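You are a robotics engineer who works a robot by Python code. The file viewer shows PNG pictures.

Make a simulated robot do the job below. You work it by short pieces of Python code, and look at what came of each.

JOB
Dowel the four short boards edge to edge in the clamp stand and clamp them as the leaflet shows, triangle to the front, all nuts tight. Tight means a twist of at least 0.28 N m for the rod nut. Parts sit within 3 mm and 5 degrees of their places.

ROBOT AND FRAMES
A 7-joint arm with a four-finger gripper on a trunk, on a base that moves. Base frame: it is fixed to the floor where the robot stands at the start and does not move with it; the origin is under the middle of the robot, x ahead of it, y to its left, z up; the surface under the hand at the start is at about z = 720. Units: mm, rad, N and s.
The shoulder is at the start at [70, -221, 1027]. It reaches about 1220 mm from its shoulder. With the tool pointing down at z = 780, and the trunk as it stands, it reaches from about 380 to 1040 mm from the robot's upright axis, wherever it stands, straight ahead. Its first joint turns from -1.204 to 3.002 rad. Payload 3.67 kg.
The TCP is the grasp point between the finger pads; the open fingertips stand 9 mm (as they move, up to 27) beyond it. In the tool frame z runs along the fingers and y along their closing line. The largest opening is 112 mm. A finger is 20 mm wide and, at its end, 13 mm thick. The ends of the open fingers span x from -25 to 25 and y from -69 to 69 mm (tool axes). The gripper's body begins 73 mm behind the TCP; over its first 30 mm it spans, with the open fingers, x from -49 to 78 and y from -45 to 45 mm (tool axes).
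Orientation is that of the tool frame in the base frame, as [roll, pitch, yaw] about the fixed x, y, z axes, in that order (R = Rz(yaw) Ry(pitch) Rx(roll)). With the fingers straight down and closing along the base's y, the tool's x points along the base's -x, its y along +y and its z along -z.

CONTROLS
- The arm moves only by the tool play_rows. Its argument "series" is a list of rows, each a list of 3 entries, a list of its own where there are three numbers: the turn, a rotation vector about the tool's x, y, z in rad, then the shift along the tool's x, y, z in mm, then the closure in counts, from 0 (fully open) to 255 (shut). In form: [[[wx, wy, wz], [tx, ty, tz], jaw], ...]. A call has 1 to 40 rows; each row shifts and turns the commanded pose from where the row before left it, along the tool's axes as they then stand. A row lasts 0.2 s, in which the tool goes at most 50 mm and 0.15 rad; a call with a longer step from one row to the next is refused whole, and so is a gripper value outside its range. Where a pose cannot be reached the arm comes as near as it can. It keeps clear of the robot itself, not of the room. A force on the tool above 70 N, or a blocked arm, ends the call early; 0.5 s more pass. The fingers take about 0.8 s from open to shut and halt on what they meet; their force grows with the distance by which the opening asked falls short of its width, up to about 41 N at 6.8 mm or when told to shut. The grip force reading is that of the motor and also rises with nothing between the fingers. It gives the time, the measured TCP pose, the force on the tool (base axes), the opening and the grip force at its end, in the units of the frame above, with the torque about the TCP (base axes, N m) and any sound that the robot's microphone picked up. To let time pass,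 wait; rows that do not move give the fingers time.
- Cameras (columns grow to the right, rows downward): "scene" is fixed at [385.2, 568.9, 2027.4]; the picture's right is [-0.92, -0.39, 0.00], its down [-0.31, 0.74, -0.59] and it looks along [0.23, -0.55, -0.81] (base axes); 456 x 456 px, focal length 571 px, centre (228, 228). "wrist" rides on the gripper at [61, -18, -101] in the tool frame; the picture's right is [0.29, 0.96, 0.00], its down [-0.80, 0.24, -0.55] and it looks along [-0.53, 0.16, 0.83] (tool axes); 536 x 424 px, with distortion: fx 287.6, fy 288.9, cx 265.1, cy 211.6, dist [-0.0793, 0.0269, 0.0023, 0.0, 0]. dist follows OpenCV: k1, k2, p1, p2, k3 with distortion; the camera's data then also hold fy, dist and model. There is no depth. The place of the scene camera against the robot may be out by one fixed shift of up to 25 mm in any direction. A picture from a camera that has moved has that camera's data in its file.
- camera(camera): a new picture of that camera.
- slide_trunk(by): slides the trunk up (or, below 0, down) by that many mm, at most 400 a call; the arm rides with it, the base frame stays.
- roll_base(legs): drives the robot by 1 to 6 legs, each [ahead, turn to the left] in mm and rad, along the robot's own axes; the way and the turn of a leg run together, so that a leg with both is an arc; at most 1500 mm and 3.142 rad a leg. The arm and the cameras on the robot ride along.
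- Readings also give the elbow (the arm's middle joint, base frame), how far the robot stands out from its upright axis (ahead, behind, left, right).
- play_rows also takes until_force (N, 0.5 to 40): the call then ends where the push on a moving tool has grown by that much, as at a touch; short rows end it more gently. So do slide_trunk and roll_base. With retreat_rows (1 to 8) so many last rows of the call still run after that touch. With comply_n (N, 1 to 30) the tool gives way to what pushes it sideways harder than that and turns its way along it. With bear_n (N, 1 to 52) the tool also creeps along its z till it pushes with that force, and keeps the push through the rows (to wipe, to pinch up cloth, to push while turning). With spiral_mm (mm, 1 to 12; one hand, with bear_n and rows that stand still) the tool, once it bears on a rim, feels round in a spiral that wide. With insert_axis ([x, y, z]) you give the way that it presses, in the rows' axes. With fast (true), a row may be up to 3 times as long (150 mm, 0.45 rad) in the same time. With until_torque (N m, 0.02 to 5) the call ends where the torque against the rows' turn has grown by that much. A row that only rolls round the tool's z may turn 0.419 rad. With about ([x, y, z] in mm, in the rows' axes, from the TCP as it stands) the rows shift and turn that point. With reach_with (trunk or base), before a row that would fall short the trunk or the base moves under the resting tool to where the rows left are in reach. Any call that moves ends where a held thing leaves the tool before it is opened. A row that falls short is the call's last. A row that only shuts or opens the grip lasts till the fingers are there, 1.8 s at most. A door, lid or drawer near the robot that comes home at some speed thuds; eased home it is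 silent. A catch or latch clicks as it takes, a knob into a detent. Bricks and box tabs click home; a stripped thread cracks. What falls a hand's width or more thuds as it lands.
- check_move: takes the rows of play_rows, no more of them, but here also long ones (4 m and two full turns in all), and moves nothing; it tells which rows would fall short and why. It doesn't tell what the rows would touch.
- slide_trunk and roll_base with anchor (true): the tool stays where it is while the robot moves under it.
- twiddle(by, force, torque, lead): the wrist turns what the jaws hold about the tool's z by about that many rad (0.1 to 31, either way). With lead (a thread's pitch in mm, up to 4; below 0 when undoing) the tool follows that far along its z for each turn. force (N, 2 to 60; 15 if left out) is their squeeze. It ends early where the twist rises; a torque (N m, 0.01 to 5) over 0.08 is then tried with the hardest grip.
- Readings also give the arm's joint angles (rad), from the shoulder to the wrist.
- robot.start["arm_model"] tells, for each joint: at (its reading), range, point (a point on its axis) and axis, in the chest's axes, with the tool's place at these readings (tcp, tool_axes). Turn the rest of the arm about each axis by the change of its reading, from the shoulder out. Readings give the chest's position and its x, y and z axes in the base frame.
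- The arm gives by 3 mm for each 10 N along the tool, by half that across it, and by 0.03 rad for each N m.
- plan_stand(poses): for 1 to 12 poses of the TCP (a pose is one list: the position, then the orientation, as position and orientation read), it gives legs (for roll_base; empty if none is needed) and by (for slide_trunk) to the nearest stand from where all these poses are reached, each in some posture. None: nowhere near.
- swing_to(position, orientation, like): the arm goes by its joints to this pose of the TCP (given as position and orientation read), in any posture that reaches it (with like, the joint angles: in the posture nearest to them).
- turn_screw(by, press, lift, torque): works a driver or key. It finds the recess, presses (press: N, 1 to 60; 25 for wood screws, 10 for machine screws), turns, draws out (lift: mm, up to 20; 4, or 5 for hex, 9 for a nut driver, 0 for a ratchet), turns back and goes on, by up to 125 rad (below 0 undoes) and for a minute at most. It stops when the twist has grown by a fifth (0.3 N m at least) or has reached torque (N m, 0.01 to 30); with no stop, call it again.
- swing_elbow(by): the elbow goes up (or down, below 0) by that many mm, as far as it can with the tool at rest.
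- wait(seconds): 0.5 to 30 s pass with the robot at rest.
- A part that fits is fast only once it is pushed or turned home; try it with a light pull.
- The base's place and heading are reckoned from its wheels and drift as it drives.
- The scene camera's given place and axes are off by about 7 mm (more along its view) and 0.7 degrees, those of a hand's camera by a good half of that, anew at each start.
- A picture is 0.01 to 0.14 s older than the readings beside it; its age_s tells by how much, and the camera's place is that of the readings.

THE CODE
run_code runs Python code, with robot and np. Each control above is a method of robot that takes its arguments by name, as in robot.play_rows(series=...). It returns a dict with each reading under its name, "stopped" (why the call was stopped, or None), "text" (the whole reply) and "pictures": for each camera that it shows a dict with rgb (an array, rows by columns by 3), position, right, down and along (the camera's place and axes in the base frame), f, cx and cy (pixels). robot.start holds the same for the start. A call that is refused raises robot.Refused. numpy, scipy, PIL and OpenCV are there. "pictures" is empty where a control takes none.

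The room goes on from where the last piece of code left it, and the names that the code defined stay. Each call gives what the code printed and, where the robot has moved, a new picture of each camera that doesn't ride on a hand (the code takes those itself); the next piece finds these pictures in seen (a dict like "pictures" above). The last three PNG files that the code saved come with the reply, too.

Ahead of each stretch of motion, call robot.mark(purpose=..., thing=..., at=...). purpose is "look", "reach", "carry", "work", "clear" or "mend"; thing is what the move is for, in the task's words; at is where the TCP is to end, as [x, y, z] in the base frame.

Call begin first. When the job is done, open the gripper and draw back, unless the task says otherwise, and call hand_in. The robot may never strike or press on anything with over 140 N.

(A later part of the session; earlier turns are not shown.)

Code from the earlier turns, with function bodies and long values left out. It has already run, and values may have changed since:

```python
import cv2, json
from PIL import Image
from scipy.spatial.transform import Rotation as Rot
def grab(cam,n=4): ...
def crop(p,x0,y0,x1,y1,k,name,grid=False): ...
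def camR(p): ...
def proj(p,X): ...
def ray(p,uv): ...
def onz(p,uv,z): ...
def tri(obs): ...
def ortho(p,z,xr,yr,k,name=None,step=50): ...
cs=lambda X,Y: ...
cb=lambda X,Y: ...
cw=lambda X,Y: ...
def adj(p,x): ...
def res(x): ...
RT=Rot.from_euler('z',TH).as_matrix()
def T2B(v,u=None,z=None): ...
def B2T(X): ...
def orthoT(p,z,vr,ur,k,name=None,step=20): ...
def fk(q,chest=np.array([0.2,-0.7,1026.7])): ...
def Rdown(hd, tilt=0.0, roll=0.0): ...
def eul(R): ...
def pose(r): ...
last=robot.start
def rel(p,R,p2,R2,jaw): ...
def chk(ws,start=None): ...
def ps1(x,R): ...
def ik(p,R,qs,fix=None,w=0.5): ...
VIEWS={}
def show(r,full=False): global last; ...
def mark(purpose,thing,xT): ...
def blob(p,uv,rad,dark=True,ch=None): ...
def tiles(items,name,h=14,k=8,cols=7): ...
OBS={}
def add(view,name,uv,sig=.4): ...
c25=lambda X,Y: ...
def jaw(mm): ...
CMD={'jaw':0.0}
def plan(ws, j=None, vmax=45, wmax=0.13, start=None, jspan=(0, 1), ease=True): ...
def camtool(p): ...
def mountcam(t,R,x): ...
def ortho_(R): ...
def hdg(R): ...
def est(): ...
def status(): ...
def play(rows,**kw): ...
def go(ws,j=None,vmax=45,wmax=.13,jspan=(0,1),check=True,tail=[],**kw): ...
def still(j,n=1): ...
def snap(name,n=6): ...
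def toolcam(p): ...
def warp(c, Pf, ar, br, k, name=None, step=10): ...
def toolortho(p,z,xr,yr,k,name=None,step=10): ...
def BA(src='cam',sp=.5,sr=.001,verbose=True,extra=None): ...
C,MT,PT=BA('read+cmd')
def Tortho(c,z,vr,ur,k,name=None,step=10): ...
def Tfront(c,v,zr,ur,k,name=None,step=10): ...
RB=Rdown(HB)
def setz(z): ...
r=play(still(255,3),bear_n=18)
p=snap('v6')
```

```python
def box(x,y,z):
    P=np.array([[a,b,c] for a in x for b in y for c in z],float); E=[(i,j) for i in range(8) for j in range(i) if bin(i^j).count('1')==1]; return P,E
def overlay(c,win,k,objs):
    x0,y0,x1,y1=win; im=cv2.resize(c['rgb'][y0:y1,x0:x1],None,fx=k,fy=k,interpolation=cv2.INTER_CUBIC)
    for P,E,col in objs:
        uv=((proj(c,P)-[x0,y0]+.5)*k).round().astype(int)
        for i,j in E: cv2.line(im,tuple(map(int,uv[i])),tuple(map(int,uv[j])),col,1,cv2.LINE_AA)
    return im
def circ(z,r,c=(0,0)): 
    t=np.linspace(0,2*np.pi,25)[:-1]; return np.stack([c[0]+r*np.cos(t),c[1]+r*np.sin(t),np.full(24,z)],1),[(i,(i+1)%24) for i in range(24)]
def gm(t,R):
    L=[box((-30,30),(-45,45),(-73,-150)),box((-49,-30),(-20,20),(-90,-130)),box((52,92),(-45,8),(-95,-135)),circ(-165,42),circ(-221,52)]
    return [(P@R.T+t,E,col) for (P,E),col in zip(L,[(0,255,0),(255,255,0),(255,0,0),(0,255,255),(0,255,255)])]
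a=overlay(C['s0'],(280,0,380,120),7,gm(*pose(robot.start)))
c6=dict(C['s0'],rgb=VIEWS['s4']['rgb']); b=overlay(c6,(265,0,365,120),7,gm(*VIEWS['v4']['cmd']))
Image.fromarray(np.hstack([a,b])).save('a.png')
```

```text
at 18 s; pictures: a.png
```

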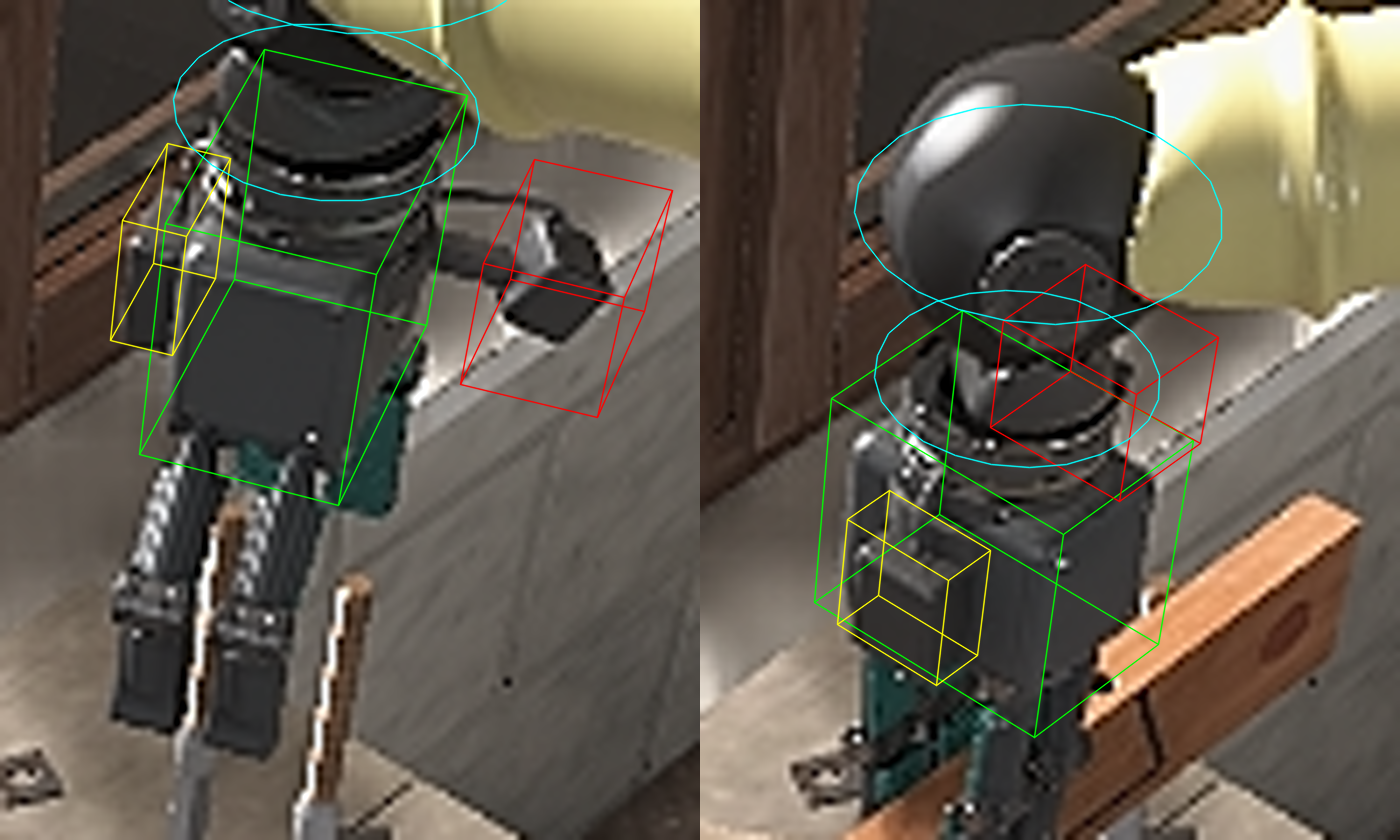

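```python
RODS={'A':(34.7,129.6),'B':(-24.9,129.9),'C':(33.7,-129.7),'D':(-25.9,-129.4)}
RP=np.array([T2B(v,u,z) for v,u in RODS.values() for z in np.arange(776,1059,4.7)]); RR=np.where(RP[:,2]<975,8.,6.)
def gboxes(w): return {'tip':((-25,25),(-w/2-14,w/2+14),(-5,27)),'knuckle':((-26,26),(-w/2-20,w/2+20),(-30,-5)),'link':((-26,26),(-max(43,w/2+20),max(43,w/2+20)),(-73,-30)),
  'body':((-28,28),(-45,45),(-135,-73)),'box':((-49,-28),(-21,21),(-135,-83)),'cam':((28,88),(-42,8),(-140,-87)),'wrist':((-34,34),(-34,34),(-190,-135)),'ball':((-45,45),(-45,45),(-265,-185))}
def clear(p,R,w):
    X=(RP-p)@R; out={}
    for n,b in gboxes(w).items():
        b=np.array(b); d=np.linalg.norm(np.maximum(0,np.maximum(b[:,0]-X,X-b[:,1])),axis=1)-RR; out[n]=d.min()
    n=min(out,key=out.get); return round(float(out[n]),1),n
def rowsclear(rows):
    p,R=CMD['p'].copy(),CMD['R'].copy(); res=[]
    for i,(w,t,j) in enumerate(rows):
        for s in range(3):
            res.append(clear(p+R@np.array(t)*(s+1)/3,R@Rot.from_rotvec(np.array(w)*(s+1)/3).as_matrix(),max(112.2*(1-j/255),10))+(i,))
        p=p+R@np.array(t); R=R@Rot.from_rotvec(w).as_matrix()
    return min(res)
def forearm(r=None):
    r=r or last; p,R=pose(r); a=p-221.5*R[:,2]; b=np.array(r['elbow']); d=b-a; s=np.clip((RP-a)@d/(d@d),0,1)
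    return round(float((np.linalg.norm(RP-a-s[:,None]*d,axis=1)-6-(42+18*s)).min()),1)
def go(ws,j=None,vmax=45,wmax=.13,jspan=(0,1),check=True,tail=[],head=[],minclear=4,**kw):
    ws=[(T2B(w[0]),w[1]) for w in ws]; j0=CMD['jaw']
    if head: CMD['jaw']=head[-1][2]
    rows=head+plan(ws,j,vmax,wmax,(CMD['p'],CMD['R']),jspan)+tail; CMD['jaw']=j0
    cl=rowsclear(rows); print('rows',len(rows),'rod clearance',cl)
    if cl[0]<minclear: raise RuntimeError('too near the rods')
    if check:
        c=robot.check_move(series=rows)
        if 'every row' not in c['text']: print('NOT RUN',c['text']); raise RuntimeError('reach')
    r=play(rows,**kw); print('   forearm clearance',forearm()); return r
def sync(axes='z'):
    ps,Rs=est(); m=(ps[0]-RT@np.array([1.5,.5,-.4]))*.3+ps[1]*.45+ps[2]*.25
    if axes=='z': setz(m[2])
    else: CMD['p']=m
    print('   synced',B2T(CMD['p']))
print(forearm())
mark('clear','first board',[5,0,885])
go([((5.1,-.7,822+62),RB)],head=still(jaw(42)),vmax=35)
sync()
p=snap('v7'); crop(p,0,0,536,424,2.5,'w.png',20)
print(B2T(p['tcp']), Rdown(90,8)[:,2]@RT)
```

```text
41.7
rows 4 rod clearance (32.9, 'cam', 0)
t 20.4 T [  4.12   1.56 876.  ] hd 269.81 zT [0.0006, 0.001, -1.0] F_T [-0.28 -0.65  0.6 ] M_T [0.002, -0.032, 0.03] open 41.7 gf 0.0 stop None
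   q [2.639, 0.859, 0.175, 1.799, -0.995, -1.07, -0.857] chestz 1026.1 ["joints allow a turn about the tool's z of: [5.411, -2.269]"]
   cmd [  5.1  -0.7 884. ] 269.75 | cam,read,fk minus cmd: [[-0.3, 2.4, -7.6], [-1.0, 2.3, -8.0], [-0.9, 2.6, -7.1]] mrad [[1.3, 2.6, -0.1], [1.0, -0.6, 1.1], [1.9, 0.2, 0.6]]
   forearm clearance 67.9
   synced [  5.1   -0.7  876.46]
[  4.12   1.56 876.  ] [ 0.    0.14 -0.99]
at 20 s; pictures: scene, w.png
```

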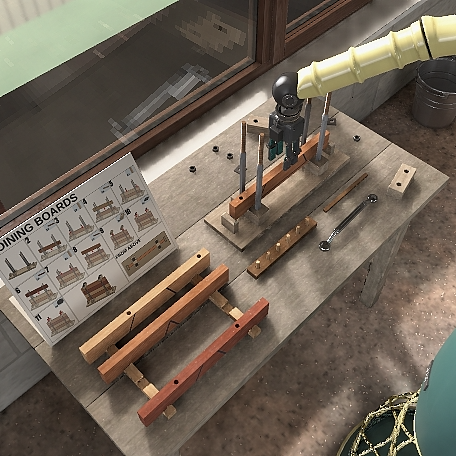

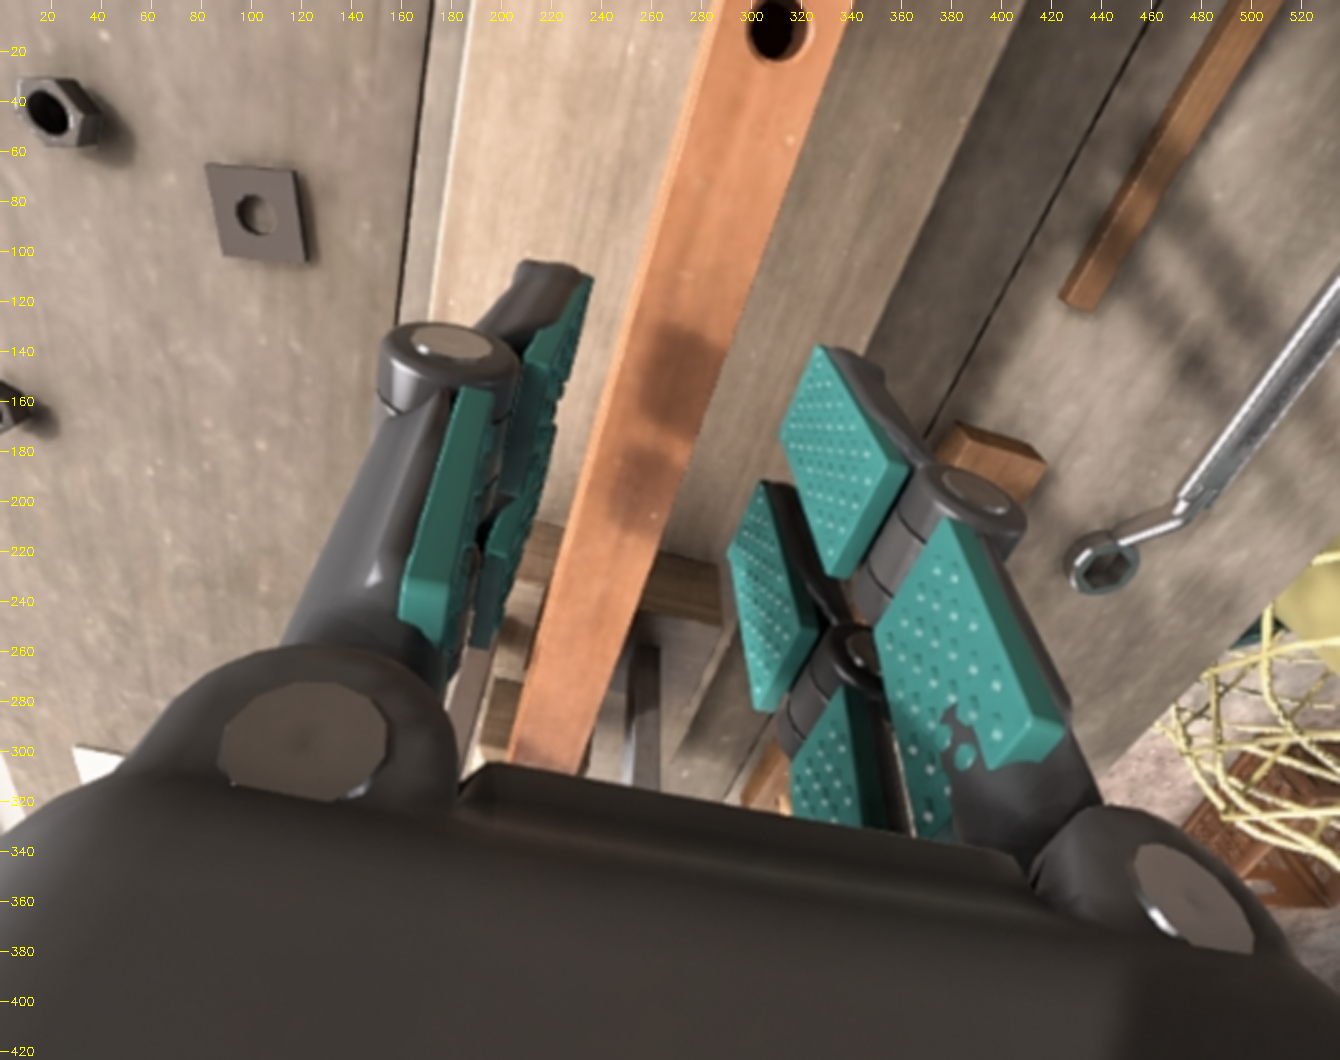

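```python
sync('xyz')
def tcp_for(XT,R,pt): return B2T(T2B(XT)-R@np.array(pt,float))
R1=Rdown(89.75,-8); D1=np.array([-138.7,250.1,760.7])
mark('reach','dowel',tcp_for(D1,R1,(-15,0,15)))
go([((-120,40,885),Rdown(235)),((-150,170,870),Rdown(150,-4)),(tcp_for(D1+[0,0,45],R1,(-15,0,15)),R1)],j=jaw(34),wmax=.145)
p=snap('v8'); crop(p,0,0,536,424,2.5,'w.png',20)
```

```text
synced [  3.87   1.53 876.46]
rows 23 rod clearance (35.8, 'cam', 0)
t 25.5 T [-137.69  266.31  817.8 ] hd 89.84 zT [-0.0008, -0.1386, -0.9904] F_T [-0.15 -0.17  0.  ] M_T [-0.004, 0.009, -0.01] open 34.7 gf 0.1 stop None
   q [2.543, -0.188, -0.037, 2.016, 0.094, -0.59, 1.95] chestz 1026.5 ["joints allow a turn about the tool's z of: [0.175, -5.934]"]
   cmd [-138.63  267.04  818.47] 89.75 | cam,read,fk minus cmd: [[0.5, 1.5, -1.8], [0.9, -0.7, -0.7], [0.1, -0.7, -0.7]] mrad [[0.7, 0.1, -1.0], [0.6, 0.4, 1.5], [0.1, 1.9, -0.6]]
   forearm clearance 153.5
at 26 s; pictures: scene, w.png
```

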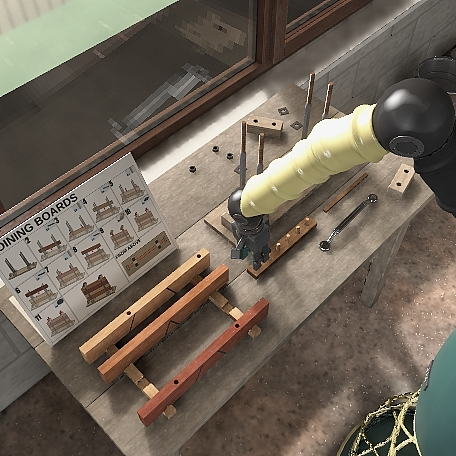

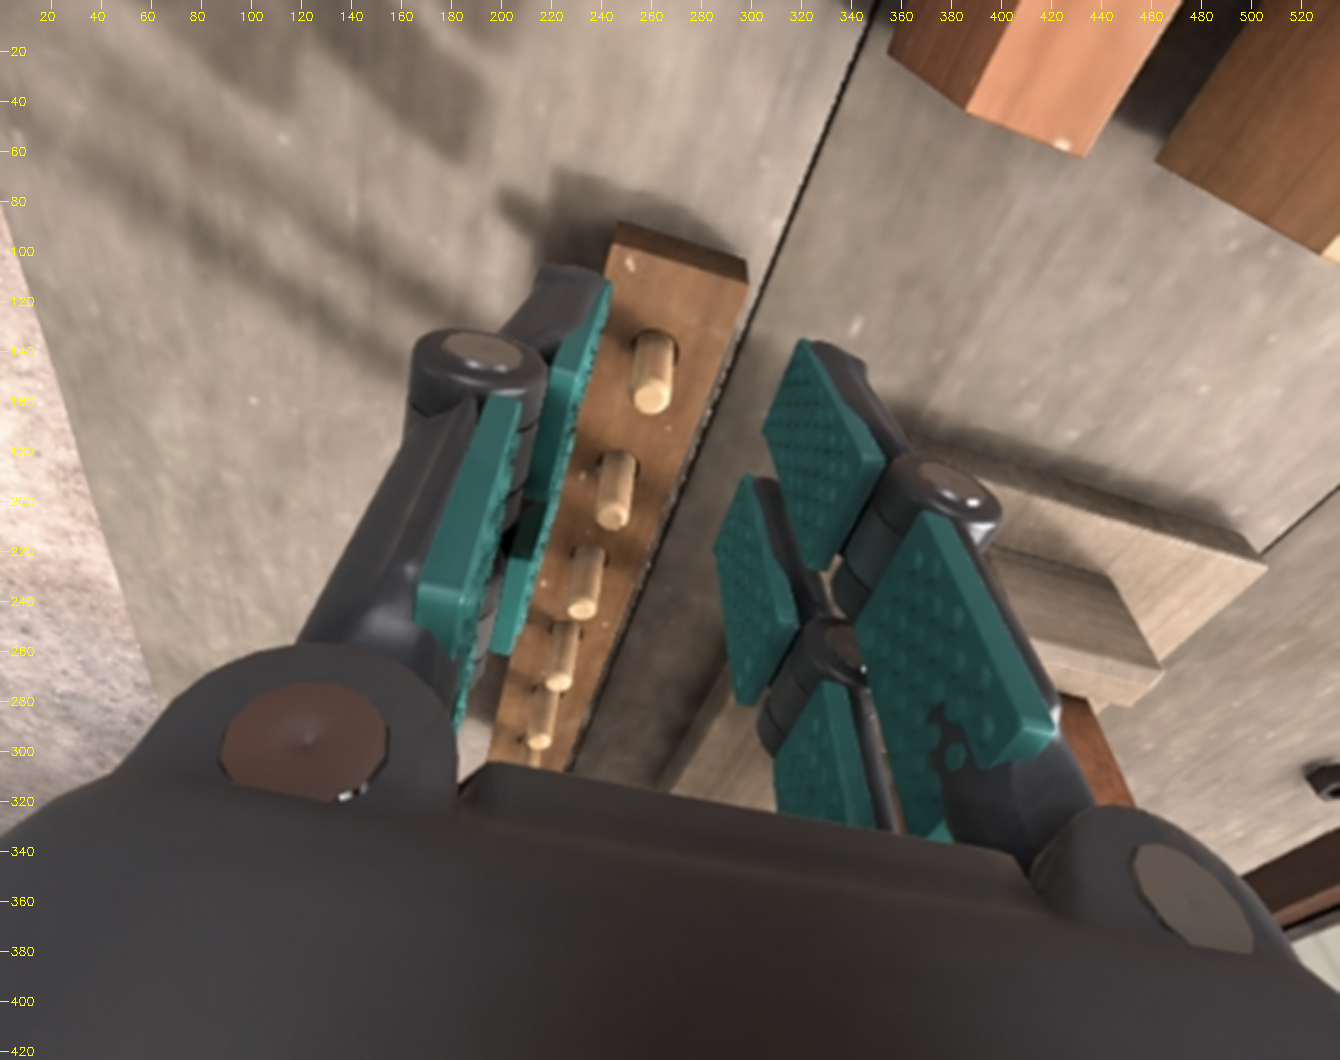

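```python
def wc(p,src='mix'):
    t=(p['cmd'][0]+p['tcp'])/2 if src=='mix' else p['cmd'][0]; R=ortho_(p['cmd'][1]+p['R']) if src=='mix' else p['cmd'][1]
    return dict(mountcam(t,R,MT),rgb=p['rgb'])
a=Tortho(wc(p,'cmd'),760.7,(-165,-110),(70,300),6,None,10); b=Tortho(wc(p,'cmd'),736,(-165,-110),(70,300),6,None,10)
Image.fromarray(np.vstack([a,b])).save('a.png'); crop(p,200,110,300,310,6,'b.png',10)
```

```text
at 26 s; pictures: a.png, b.png
```

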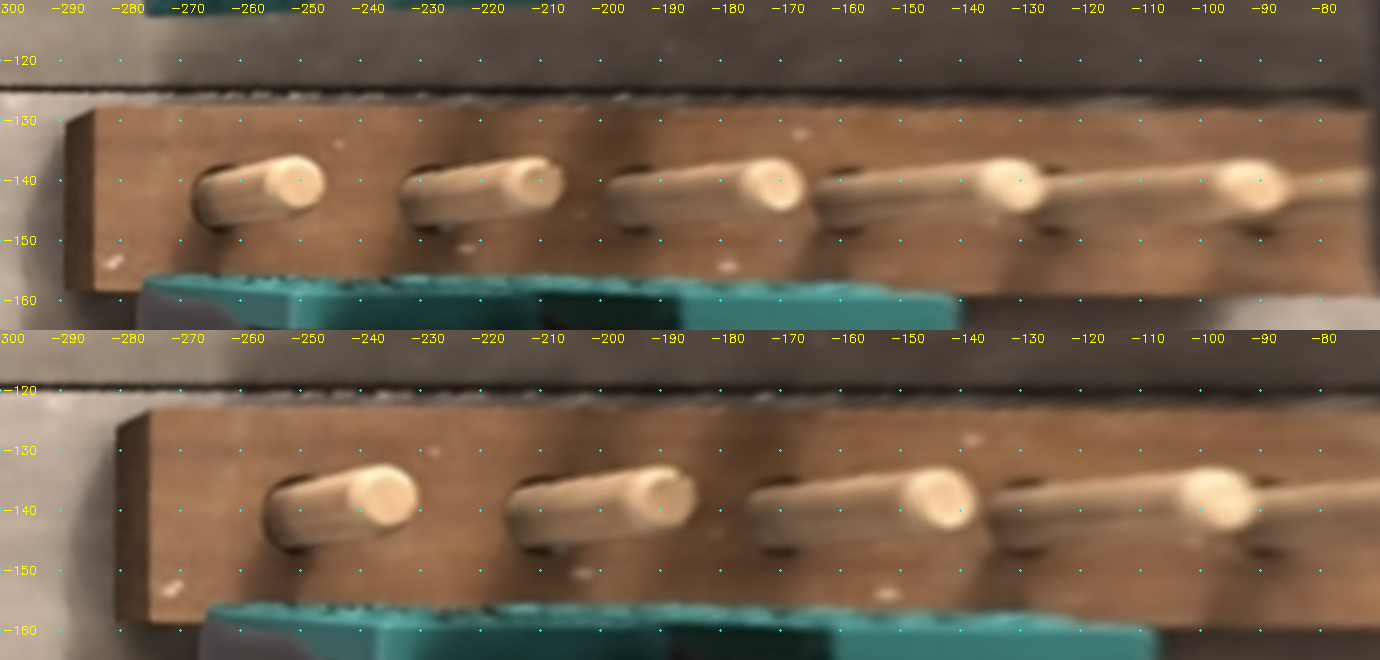

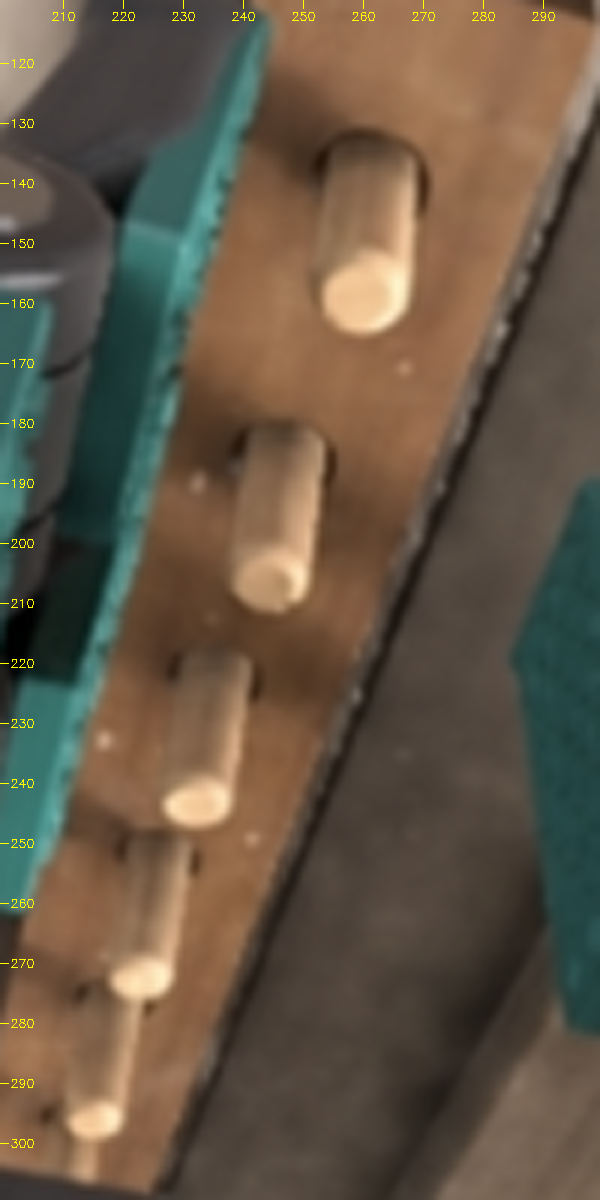

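```python
D1=np.array([-140.5,250.1,760.3])
go([(tcp_for(D1,R1,(-14,0,15)),R1)],j=jaw(28),vmax=25)
p=snap('v9'); a=toolortho(p,15,(-45,35),(-30,30),10); b=cv2.resize(p['rgb'][130:290,190:330],None,fx=5,fy=5,interpolation=cv2.INTER_CUBIC)
Image.fromarray(np.hstack([a,b])).save('a.png')
```

```text
rows 3 rod clearance (127.4, 'link', 0)
t 26.9 T [-139.37  264.34  773.9 ] hd 89.78 zT [-0.0061, -0.1385, -0.9903] F_T [0.31 0.56 0.2 ] M_T [0.002, -0.032, 0.05] open 28.3 gf 0.4 stop None
   q [2.47, -0.192, -0.042, 2.019, 0.108, -0.517, 1.944] chestz 1026.5 ["joints allow a turn about the tool's z of: [0.349, -6.109]"]
   cmd [-140.43  266.05  773.21] 89.75 | cam,read,fk minus cmd: [[2.0, -1.1, 0.1], [1.1, -1.7, 0.7], [0.3, -1.6, 0.8]] mrad [[-1.1, 2.5, -3.0], [0.6, 5.5, -0.2], [-0.5, 3.6, 0.4]]
   forearm clearance 152.2
at 27 s; pictures: scene, a.png
```

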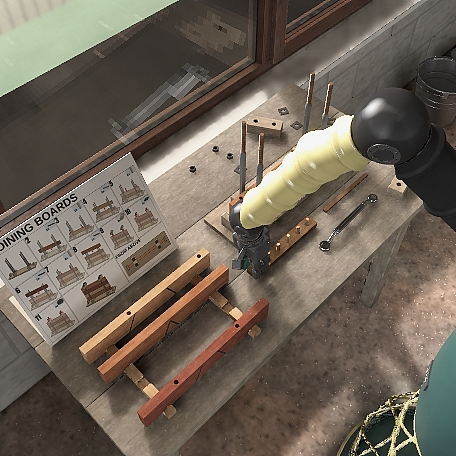

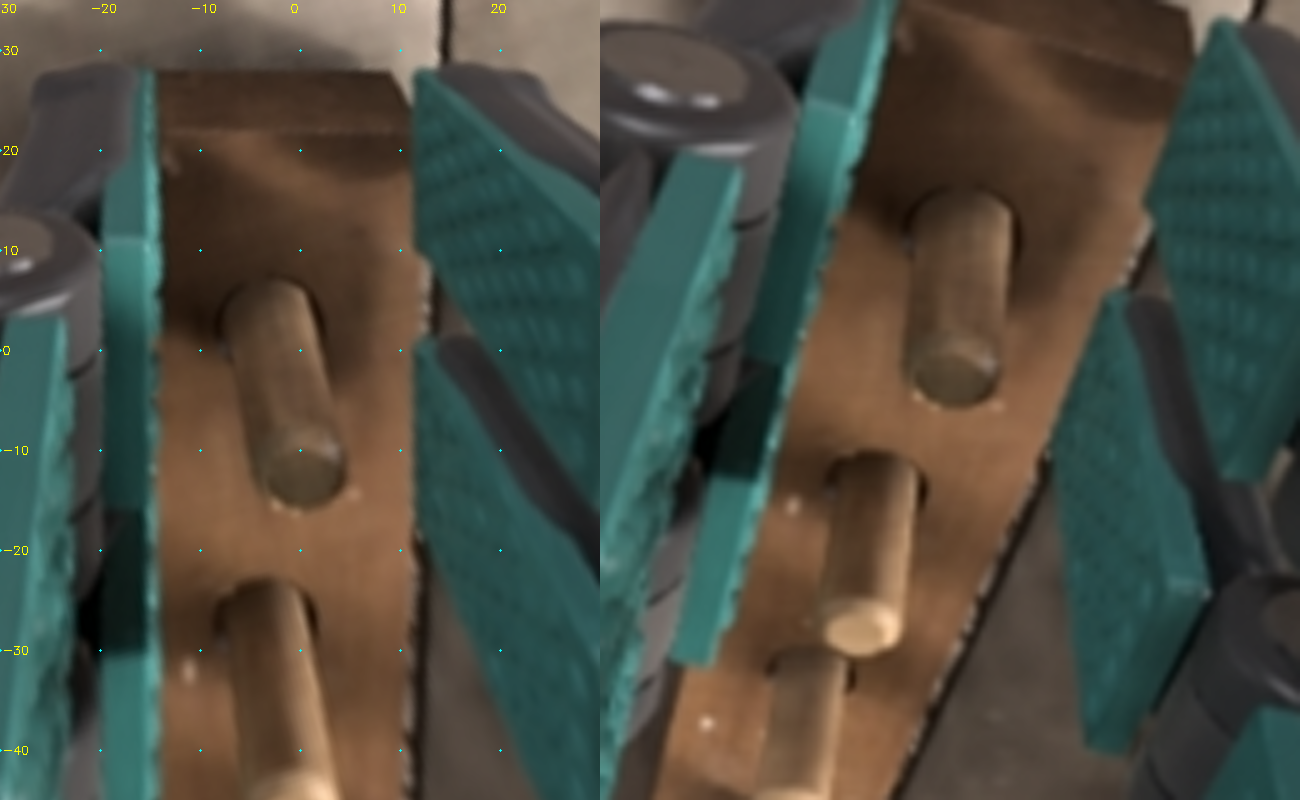

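```python
play(still(255))
p=snap('v10'); a=toolortho(p,15.7,(-45,35),(-30,30),10)
mark('carry','dowel to the left hole of the first board',tcp_for((5.6,166,846.5),R1,(-12.7,0,15.7)))
c=B2T(CMD['p'])
go([(c+[0,0,35],R1),((-70,225,880),R1)],vmax=35)
p=snap('v11'); b=toolortho(p,15.7,(-45,35),(-30,30),10); Image.fromarray(np.hstack([a,b])).save('a.png'); crop(p,0,0,536,424,2.5,'w.png',20)
VIEWS['s11']=grab('scene',6); crop(VIEWS['s11'],200,150,300,260,10,'b.png',10)
```

```text
t 27.5 T [-139.02  264.27  773.7 ] hd 89.78 zT [-0.0061, -0.1385, -0.9903] F_T [1.17 0.04 0.2 ] M_T [-0.041, -0.006, 0.0] open 10.2 gf 41.6 stop None
   q [2.468, -0.192, -0.042, 2.018, 0.108, -0.517, 1.944] chestz 1026.5 ['mean force: [0.02, -0.15, 0.62]', "joints allow a turn about the tool's z of: [0.349, -6.109]"]
   cmd [-140.43  266.05  773.21] 89.75 | cam,read,fk minus cmd: [[2.3, -1.1, -0.1], [1.4, -1.8, 0.5], [0.5, -1.4, -0.2]] mrad [[-1.1, 2.7, -2.9], [0.6, 5.5, -0.2], [-0.8, 4.5, 0.6]]
rows 6 rod clearance (54.9, 'box', 5)
t 29.2 T [-67.7  223.62 880.5 ] hd 89.9 zT [-0.0058, -0.1385, -0.9903] F_T [ 0.48 -0.13  0.2 ] M_T [-0.002, 0.032, 0.0] open 10.2 gf 40.5 stop None
   q [2.569, -0.106, -0.122, 1.885, 0.037, -0.745, 1.881] chestz 1025.6 ["joints allow a turn about the tool's z of: [0.524, -5.76]"]
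   cmd [-70. 225. 880.] 89.75 | cam,read,fk minus cmd: [[1.7, 0.2, -0.6], [2.3, -1.4, 0.5], [0.9, -0.5, 0.4]] mrad [[-1.3, 2.0, -2.9], [0.6, 5.5, 1.8], [0.2, 4.2, 0.1]]
   forearm clearance 89.7
at 29 s; pictures: scene, a.png, w.png, b.png
```

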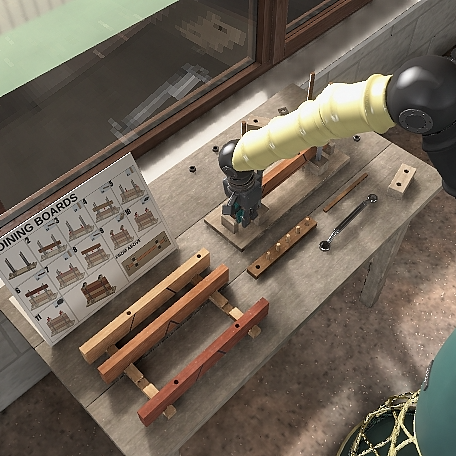

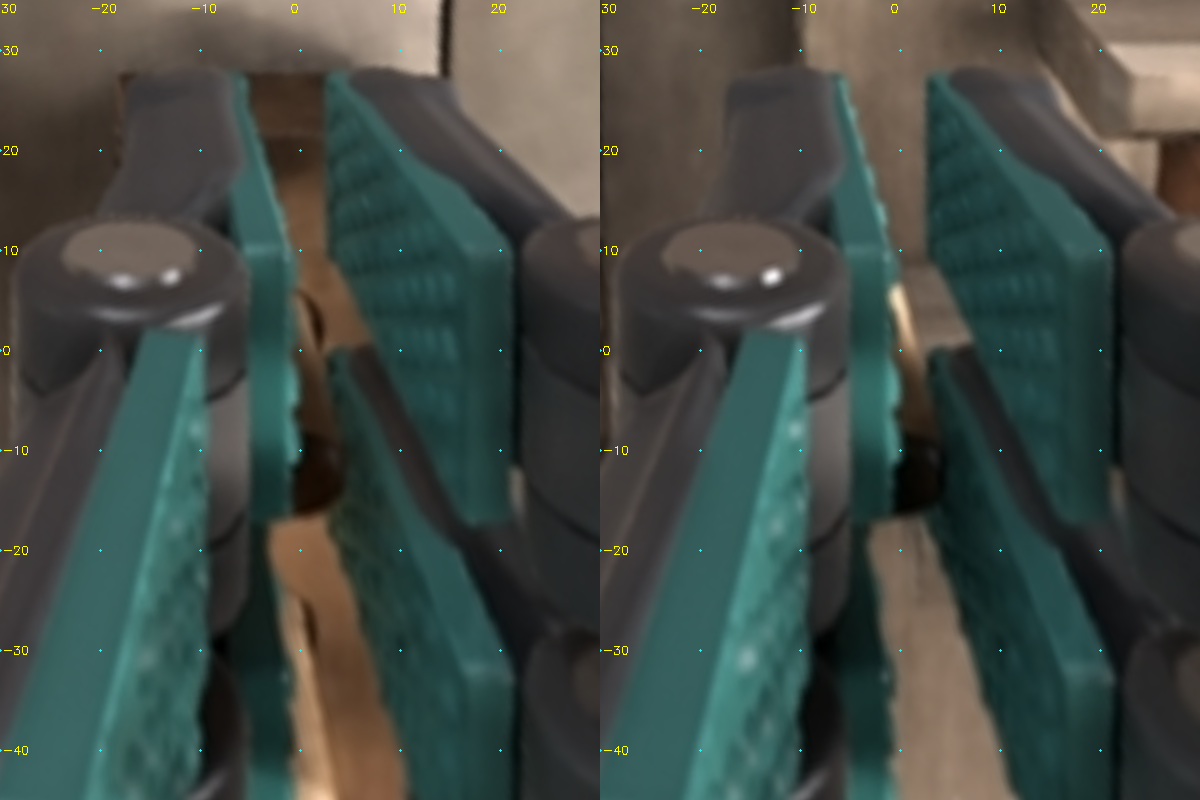

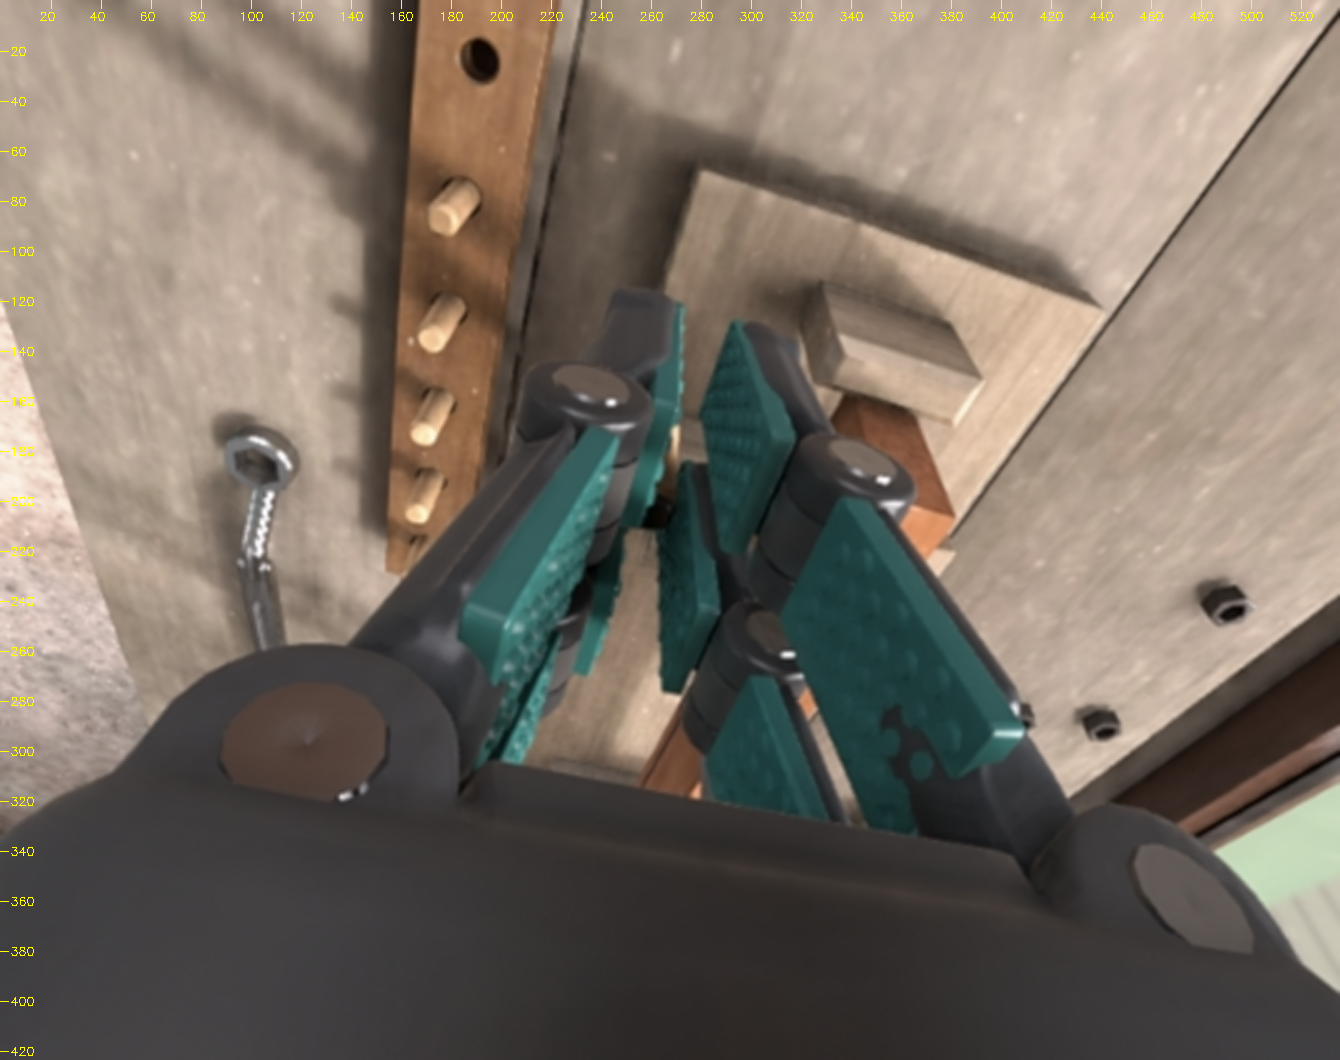

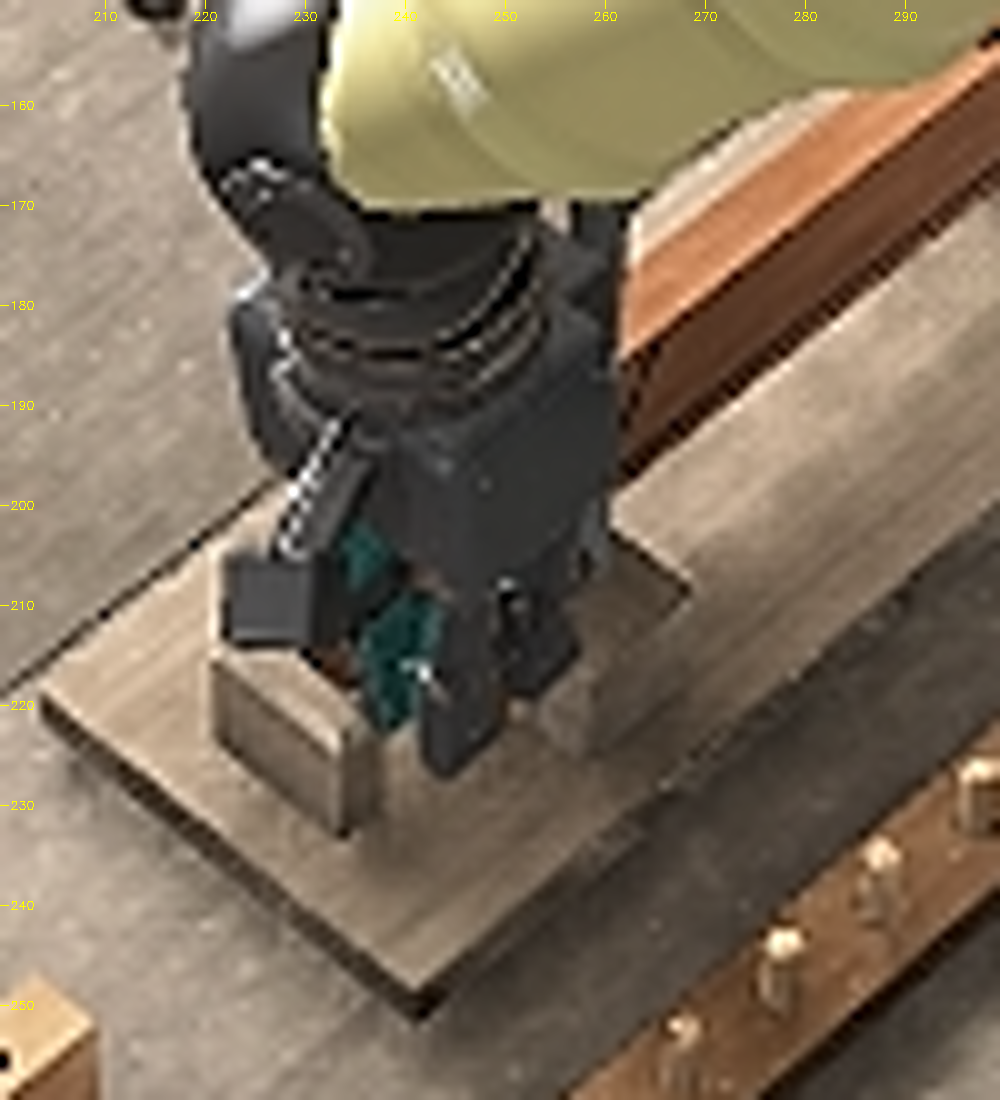

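```python
H1=np.array([5.6,166,826.6])
print(tcp_for(H1,R1,(-62,11,80)))
go([(tcp_for(H1,R1,(-62,11,80)),R1)],vmax=35)
p=snap('v12'); crop(p,0,0,536,424,2.5,'w.png',20)
Tortho(wc(p,'cmd'),826.6,(-25,35),(140,260),10,'a.png');
```

```text
[ -5.08 238.58 897.19]
rows 3 rod clearance (53.8, 'box', 0)
t 30.1 T [ -4.42 235.17 898.3 ] hd 89.78 zT [-0.0061, -0.1385, -0.9903] F_T [-0.37  0.39 -0.5 ] M_T [-0.024, 0.033, -0.02] open 10.2 gf 41.0 stop None
   q [2.501, -0.091, -0.147, 1.703, 0.038, -0.857, 1.866] chestz 1025.7 ["joints allow a turn about the tool's z of: [0.873, -5.76]"]
   cmd [ -5.08 238.58 897.19] 89.75 | cam,read,fk minus cmd: [[1.1, -1.4, 1.6], [0.7, -3.4, 1.1], [0.5, -1.8, 2.7]] mrad [[-1.2, 3.6, -1.5], [0.6, 5.5, -0.2], [-0.2, 2.4, -1.0]]
   forearm clearance 102.1
at 30 s; pictures: scene, w.png, a.png
```

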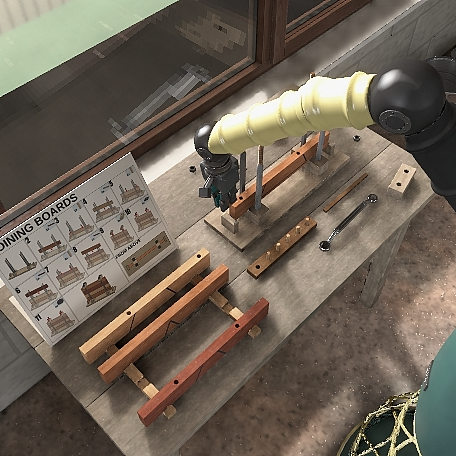

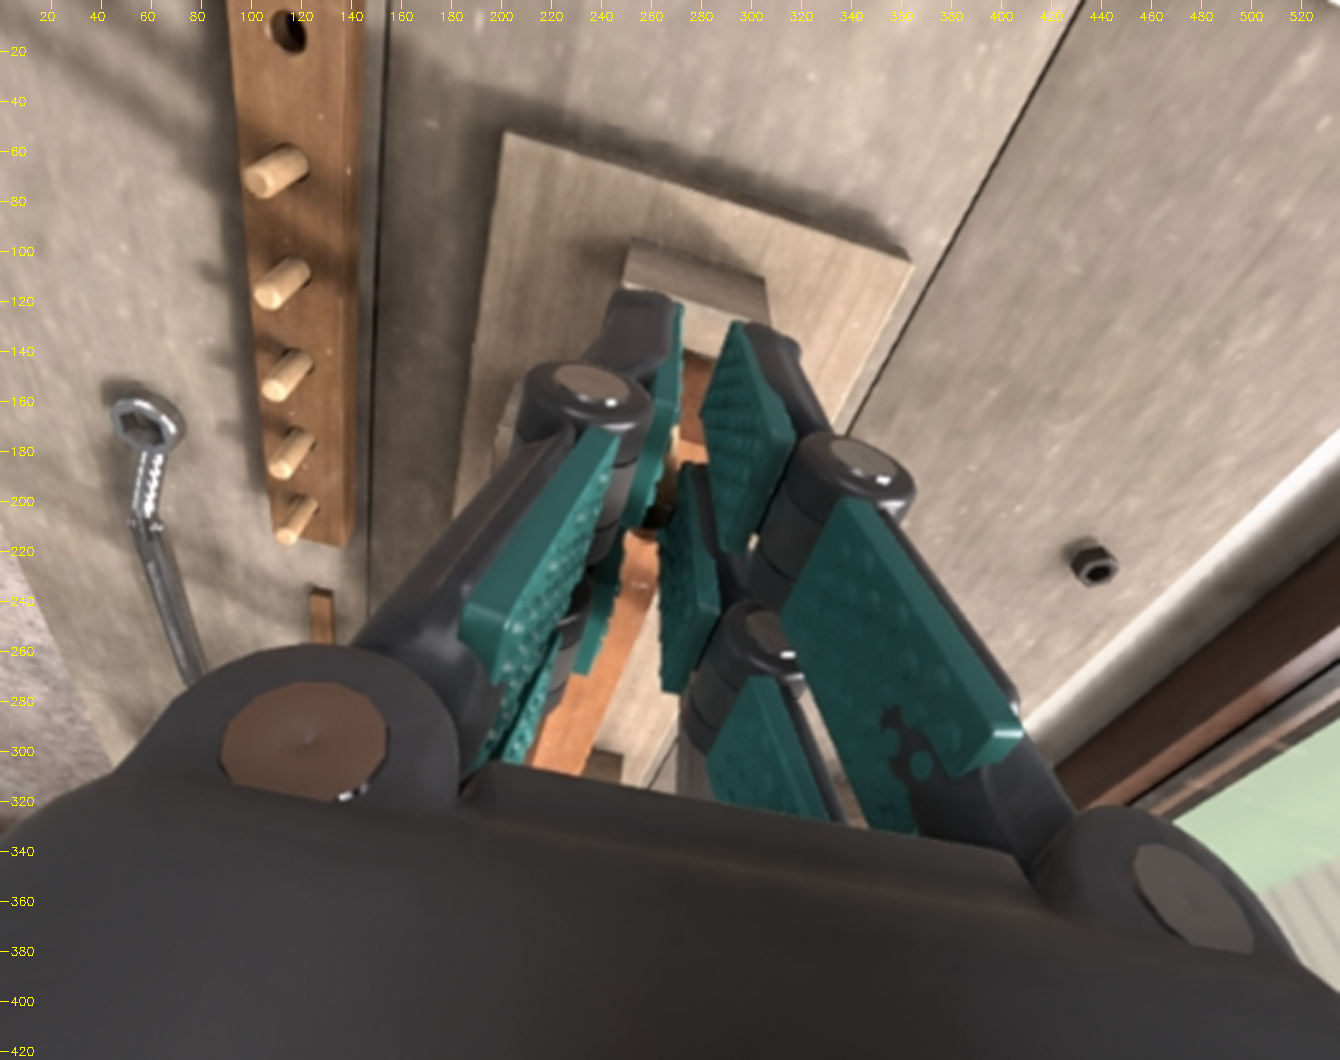

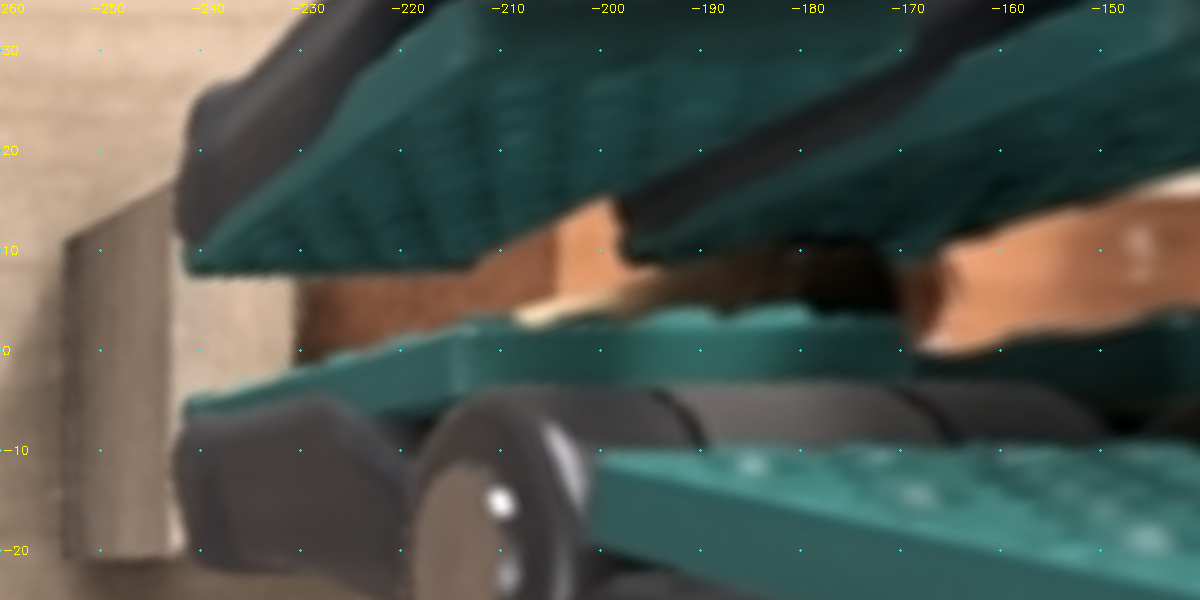

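```python
def actual():
    ps,Rs=est(); m=(ps[0]-RT@np.array([.8,.5,-.4]))*.3+ps[1]*.4+ps[2]*.3
    return m,ortho_(Rs[0]+Rs[1]+Rs[2])
def where(pt):
    m,R=actual(); return B2T(m+R@np.array(pt,float))
DB=np.array([-7.1,0,55.3]); H1=np.array([5.6,166.2,826.6])
off=B2T(CMD['p']+CMD['R']@DB)-where(DB); print('cmd-actual',off)
go([(tcp_for(H1+[0,8,16]+off*.7,R1,DB),R1),(tcp_for(H1+[0,0,5]+off*.7,R1,DB),R1)],vmax=25)
print('tip',where(DB))
p=snap('v13'); m,R=actual(); Tortho(dict(mountcam(m,R,MT),rgb=p['rgb']),826.6,(-25,35),(140,220),12,'a.png');
VIEWS['s13']=grab('scene',6); crop(VIEWS['s13'],200,130,290,240,10,'b.png',10)
```

```text
cmd-actual [-0.29  2.48 -1.87]
rows 4 rod clearance (10.1, 'box', 3)
t 31.3 T [  7.18 183.23 884.3 ] hd 89.9 zT [-0.0058, -0.1385, -0.9903] F_T [0.65 0.26 1.1 ] M_T [-0.002, -0.022, 0.01] open 10.2 gf 40.3 stop None
   q [2.491, -0.024, -0.19, 1.724, 0.0, -0.815, 1.819] chestz 1026.1 ["joints allow a turn about the tool's z of: [1.222, -5.585]"]
   cmd [  5.46 182.67 884.07] 89.75 | cam,read,fk minus cmd: [[2.3, 0.1, 0.0], [1.7, 0.6, 0.2], [1.4, -0.8, 1.7]] mrad [[0.1, 3.2, 0.5], [0.6, 5.5, 1.8], [1.0, 2.2, -0.2]]
   forearm clearance 51.4
tip [  6.77 167.85 831.02]
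at 31 s; pictures: scene, a.png, b.png
```

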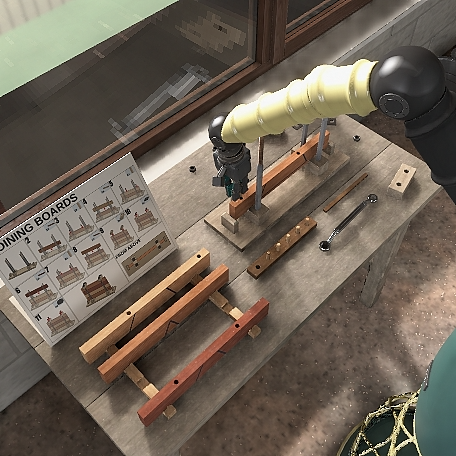

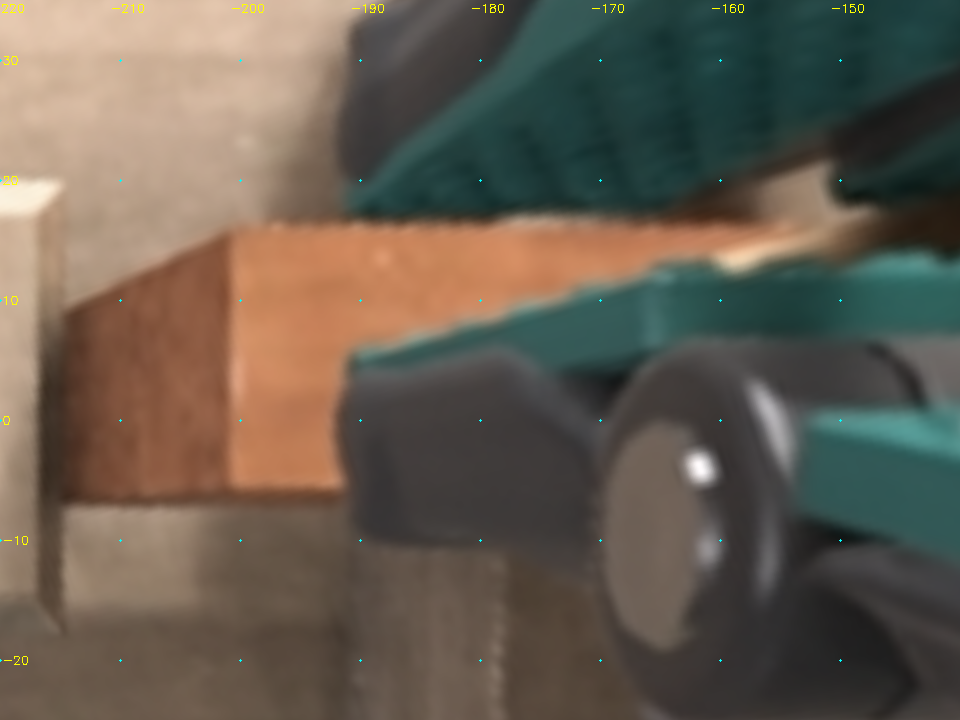

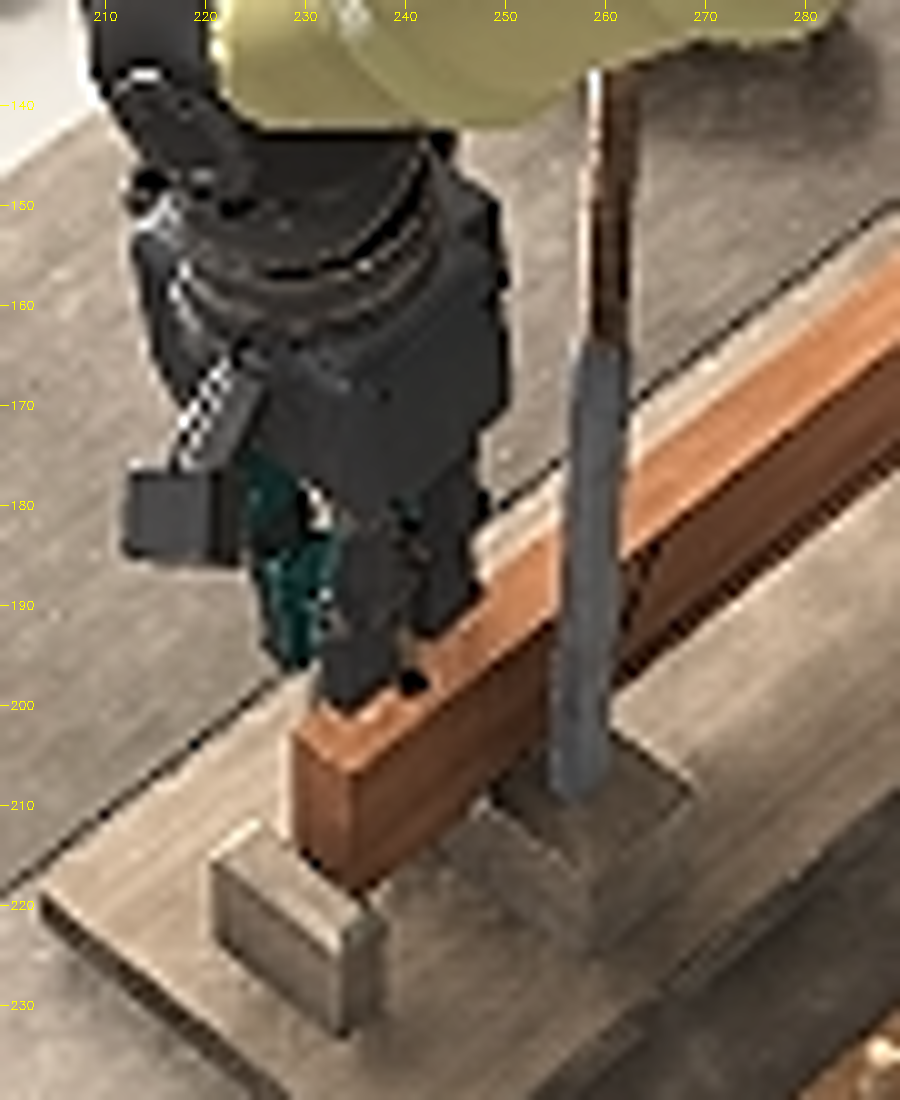

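```python
def rowT(d,j=None,R=None):
    R=CMD['R'] if R is None else R
    return [[0,0,0],(R.T@RT@np.array(d,float)).tolist(),CMD['jaw'] if j is None else j]
mark('work','dowel into the left hole of the first board',tcp_for((5.3,165.8,806),R1,DB))
r=play([rowT((-1.5,-2.0,-1.5))]+[rowT((0,0,-4))]*7,until_force=8)
print('tip',where(DB))
```

```text
t 33.2 T [  5.45 180.05 856.  ] hd 89.72 zT [0.0009, -0.1366, -0.9906] F_T [1.76 0.17 6.3 ] M_T [0.123, -0.037, 0.04] open 10.2 gf 40.9 stop None
   q [2.457, -0.024, -0.192, 1.74, 0.007, -0.763, 1.817] chestz 1026.2 ["joints allow a turn about the tool's z of: [1.396, -5.585]"]
   cmd [  3.96 180.67 854.57] 89.75 | cam,read,fk minus cmd: [[1.2, 1.1, 2.4], [1.5, -0.6, 1.4], [0.5, -2.3, 2.1]] mrad [[3.0, -2.1, -1.5], [2.6, -1.6, -0.2], [0.5, -0.6, -0.0]]
tip [  4.83 165.27 802.83]
at 33 s; pictures: scene
```

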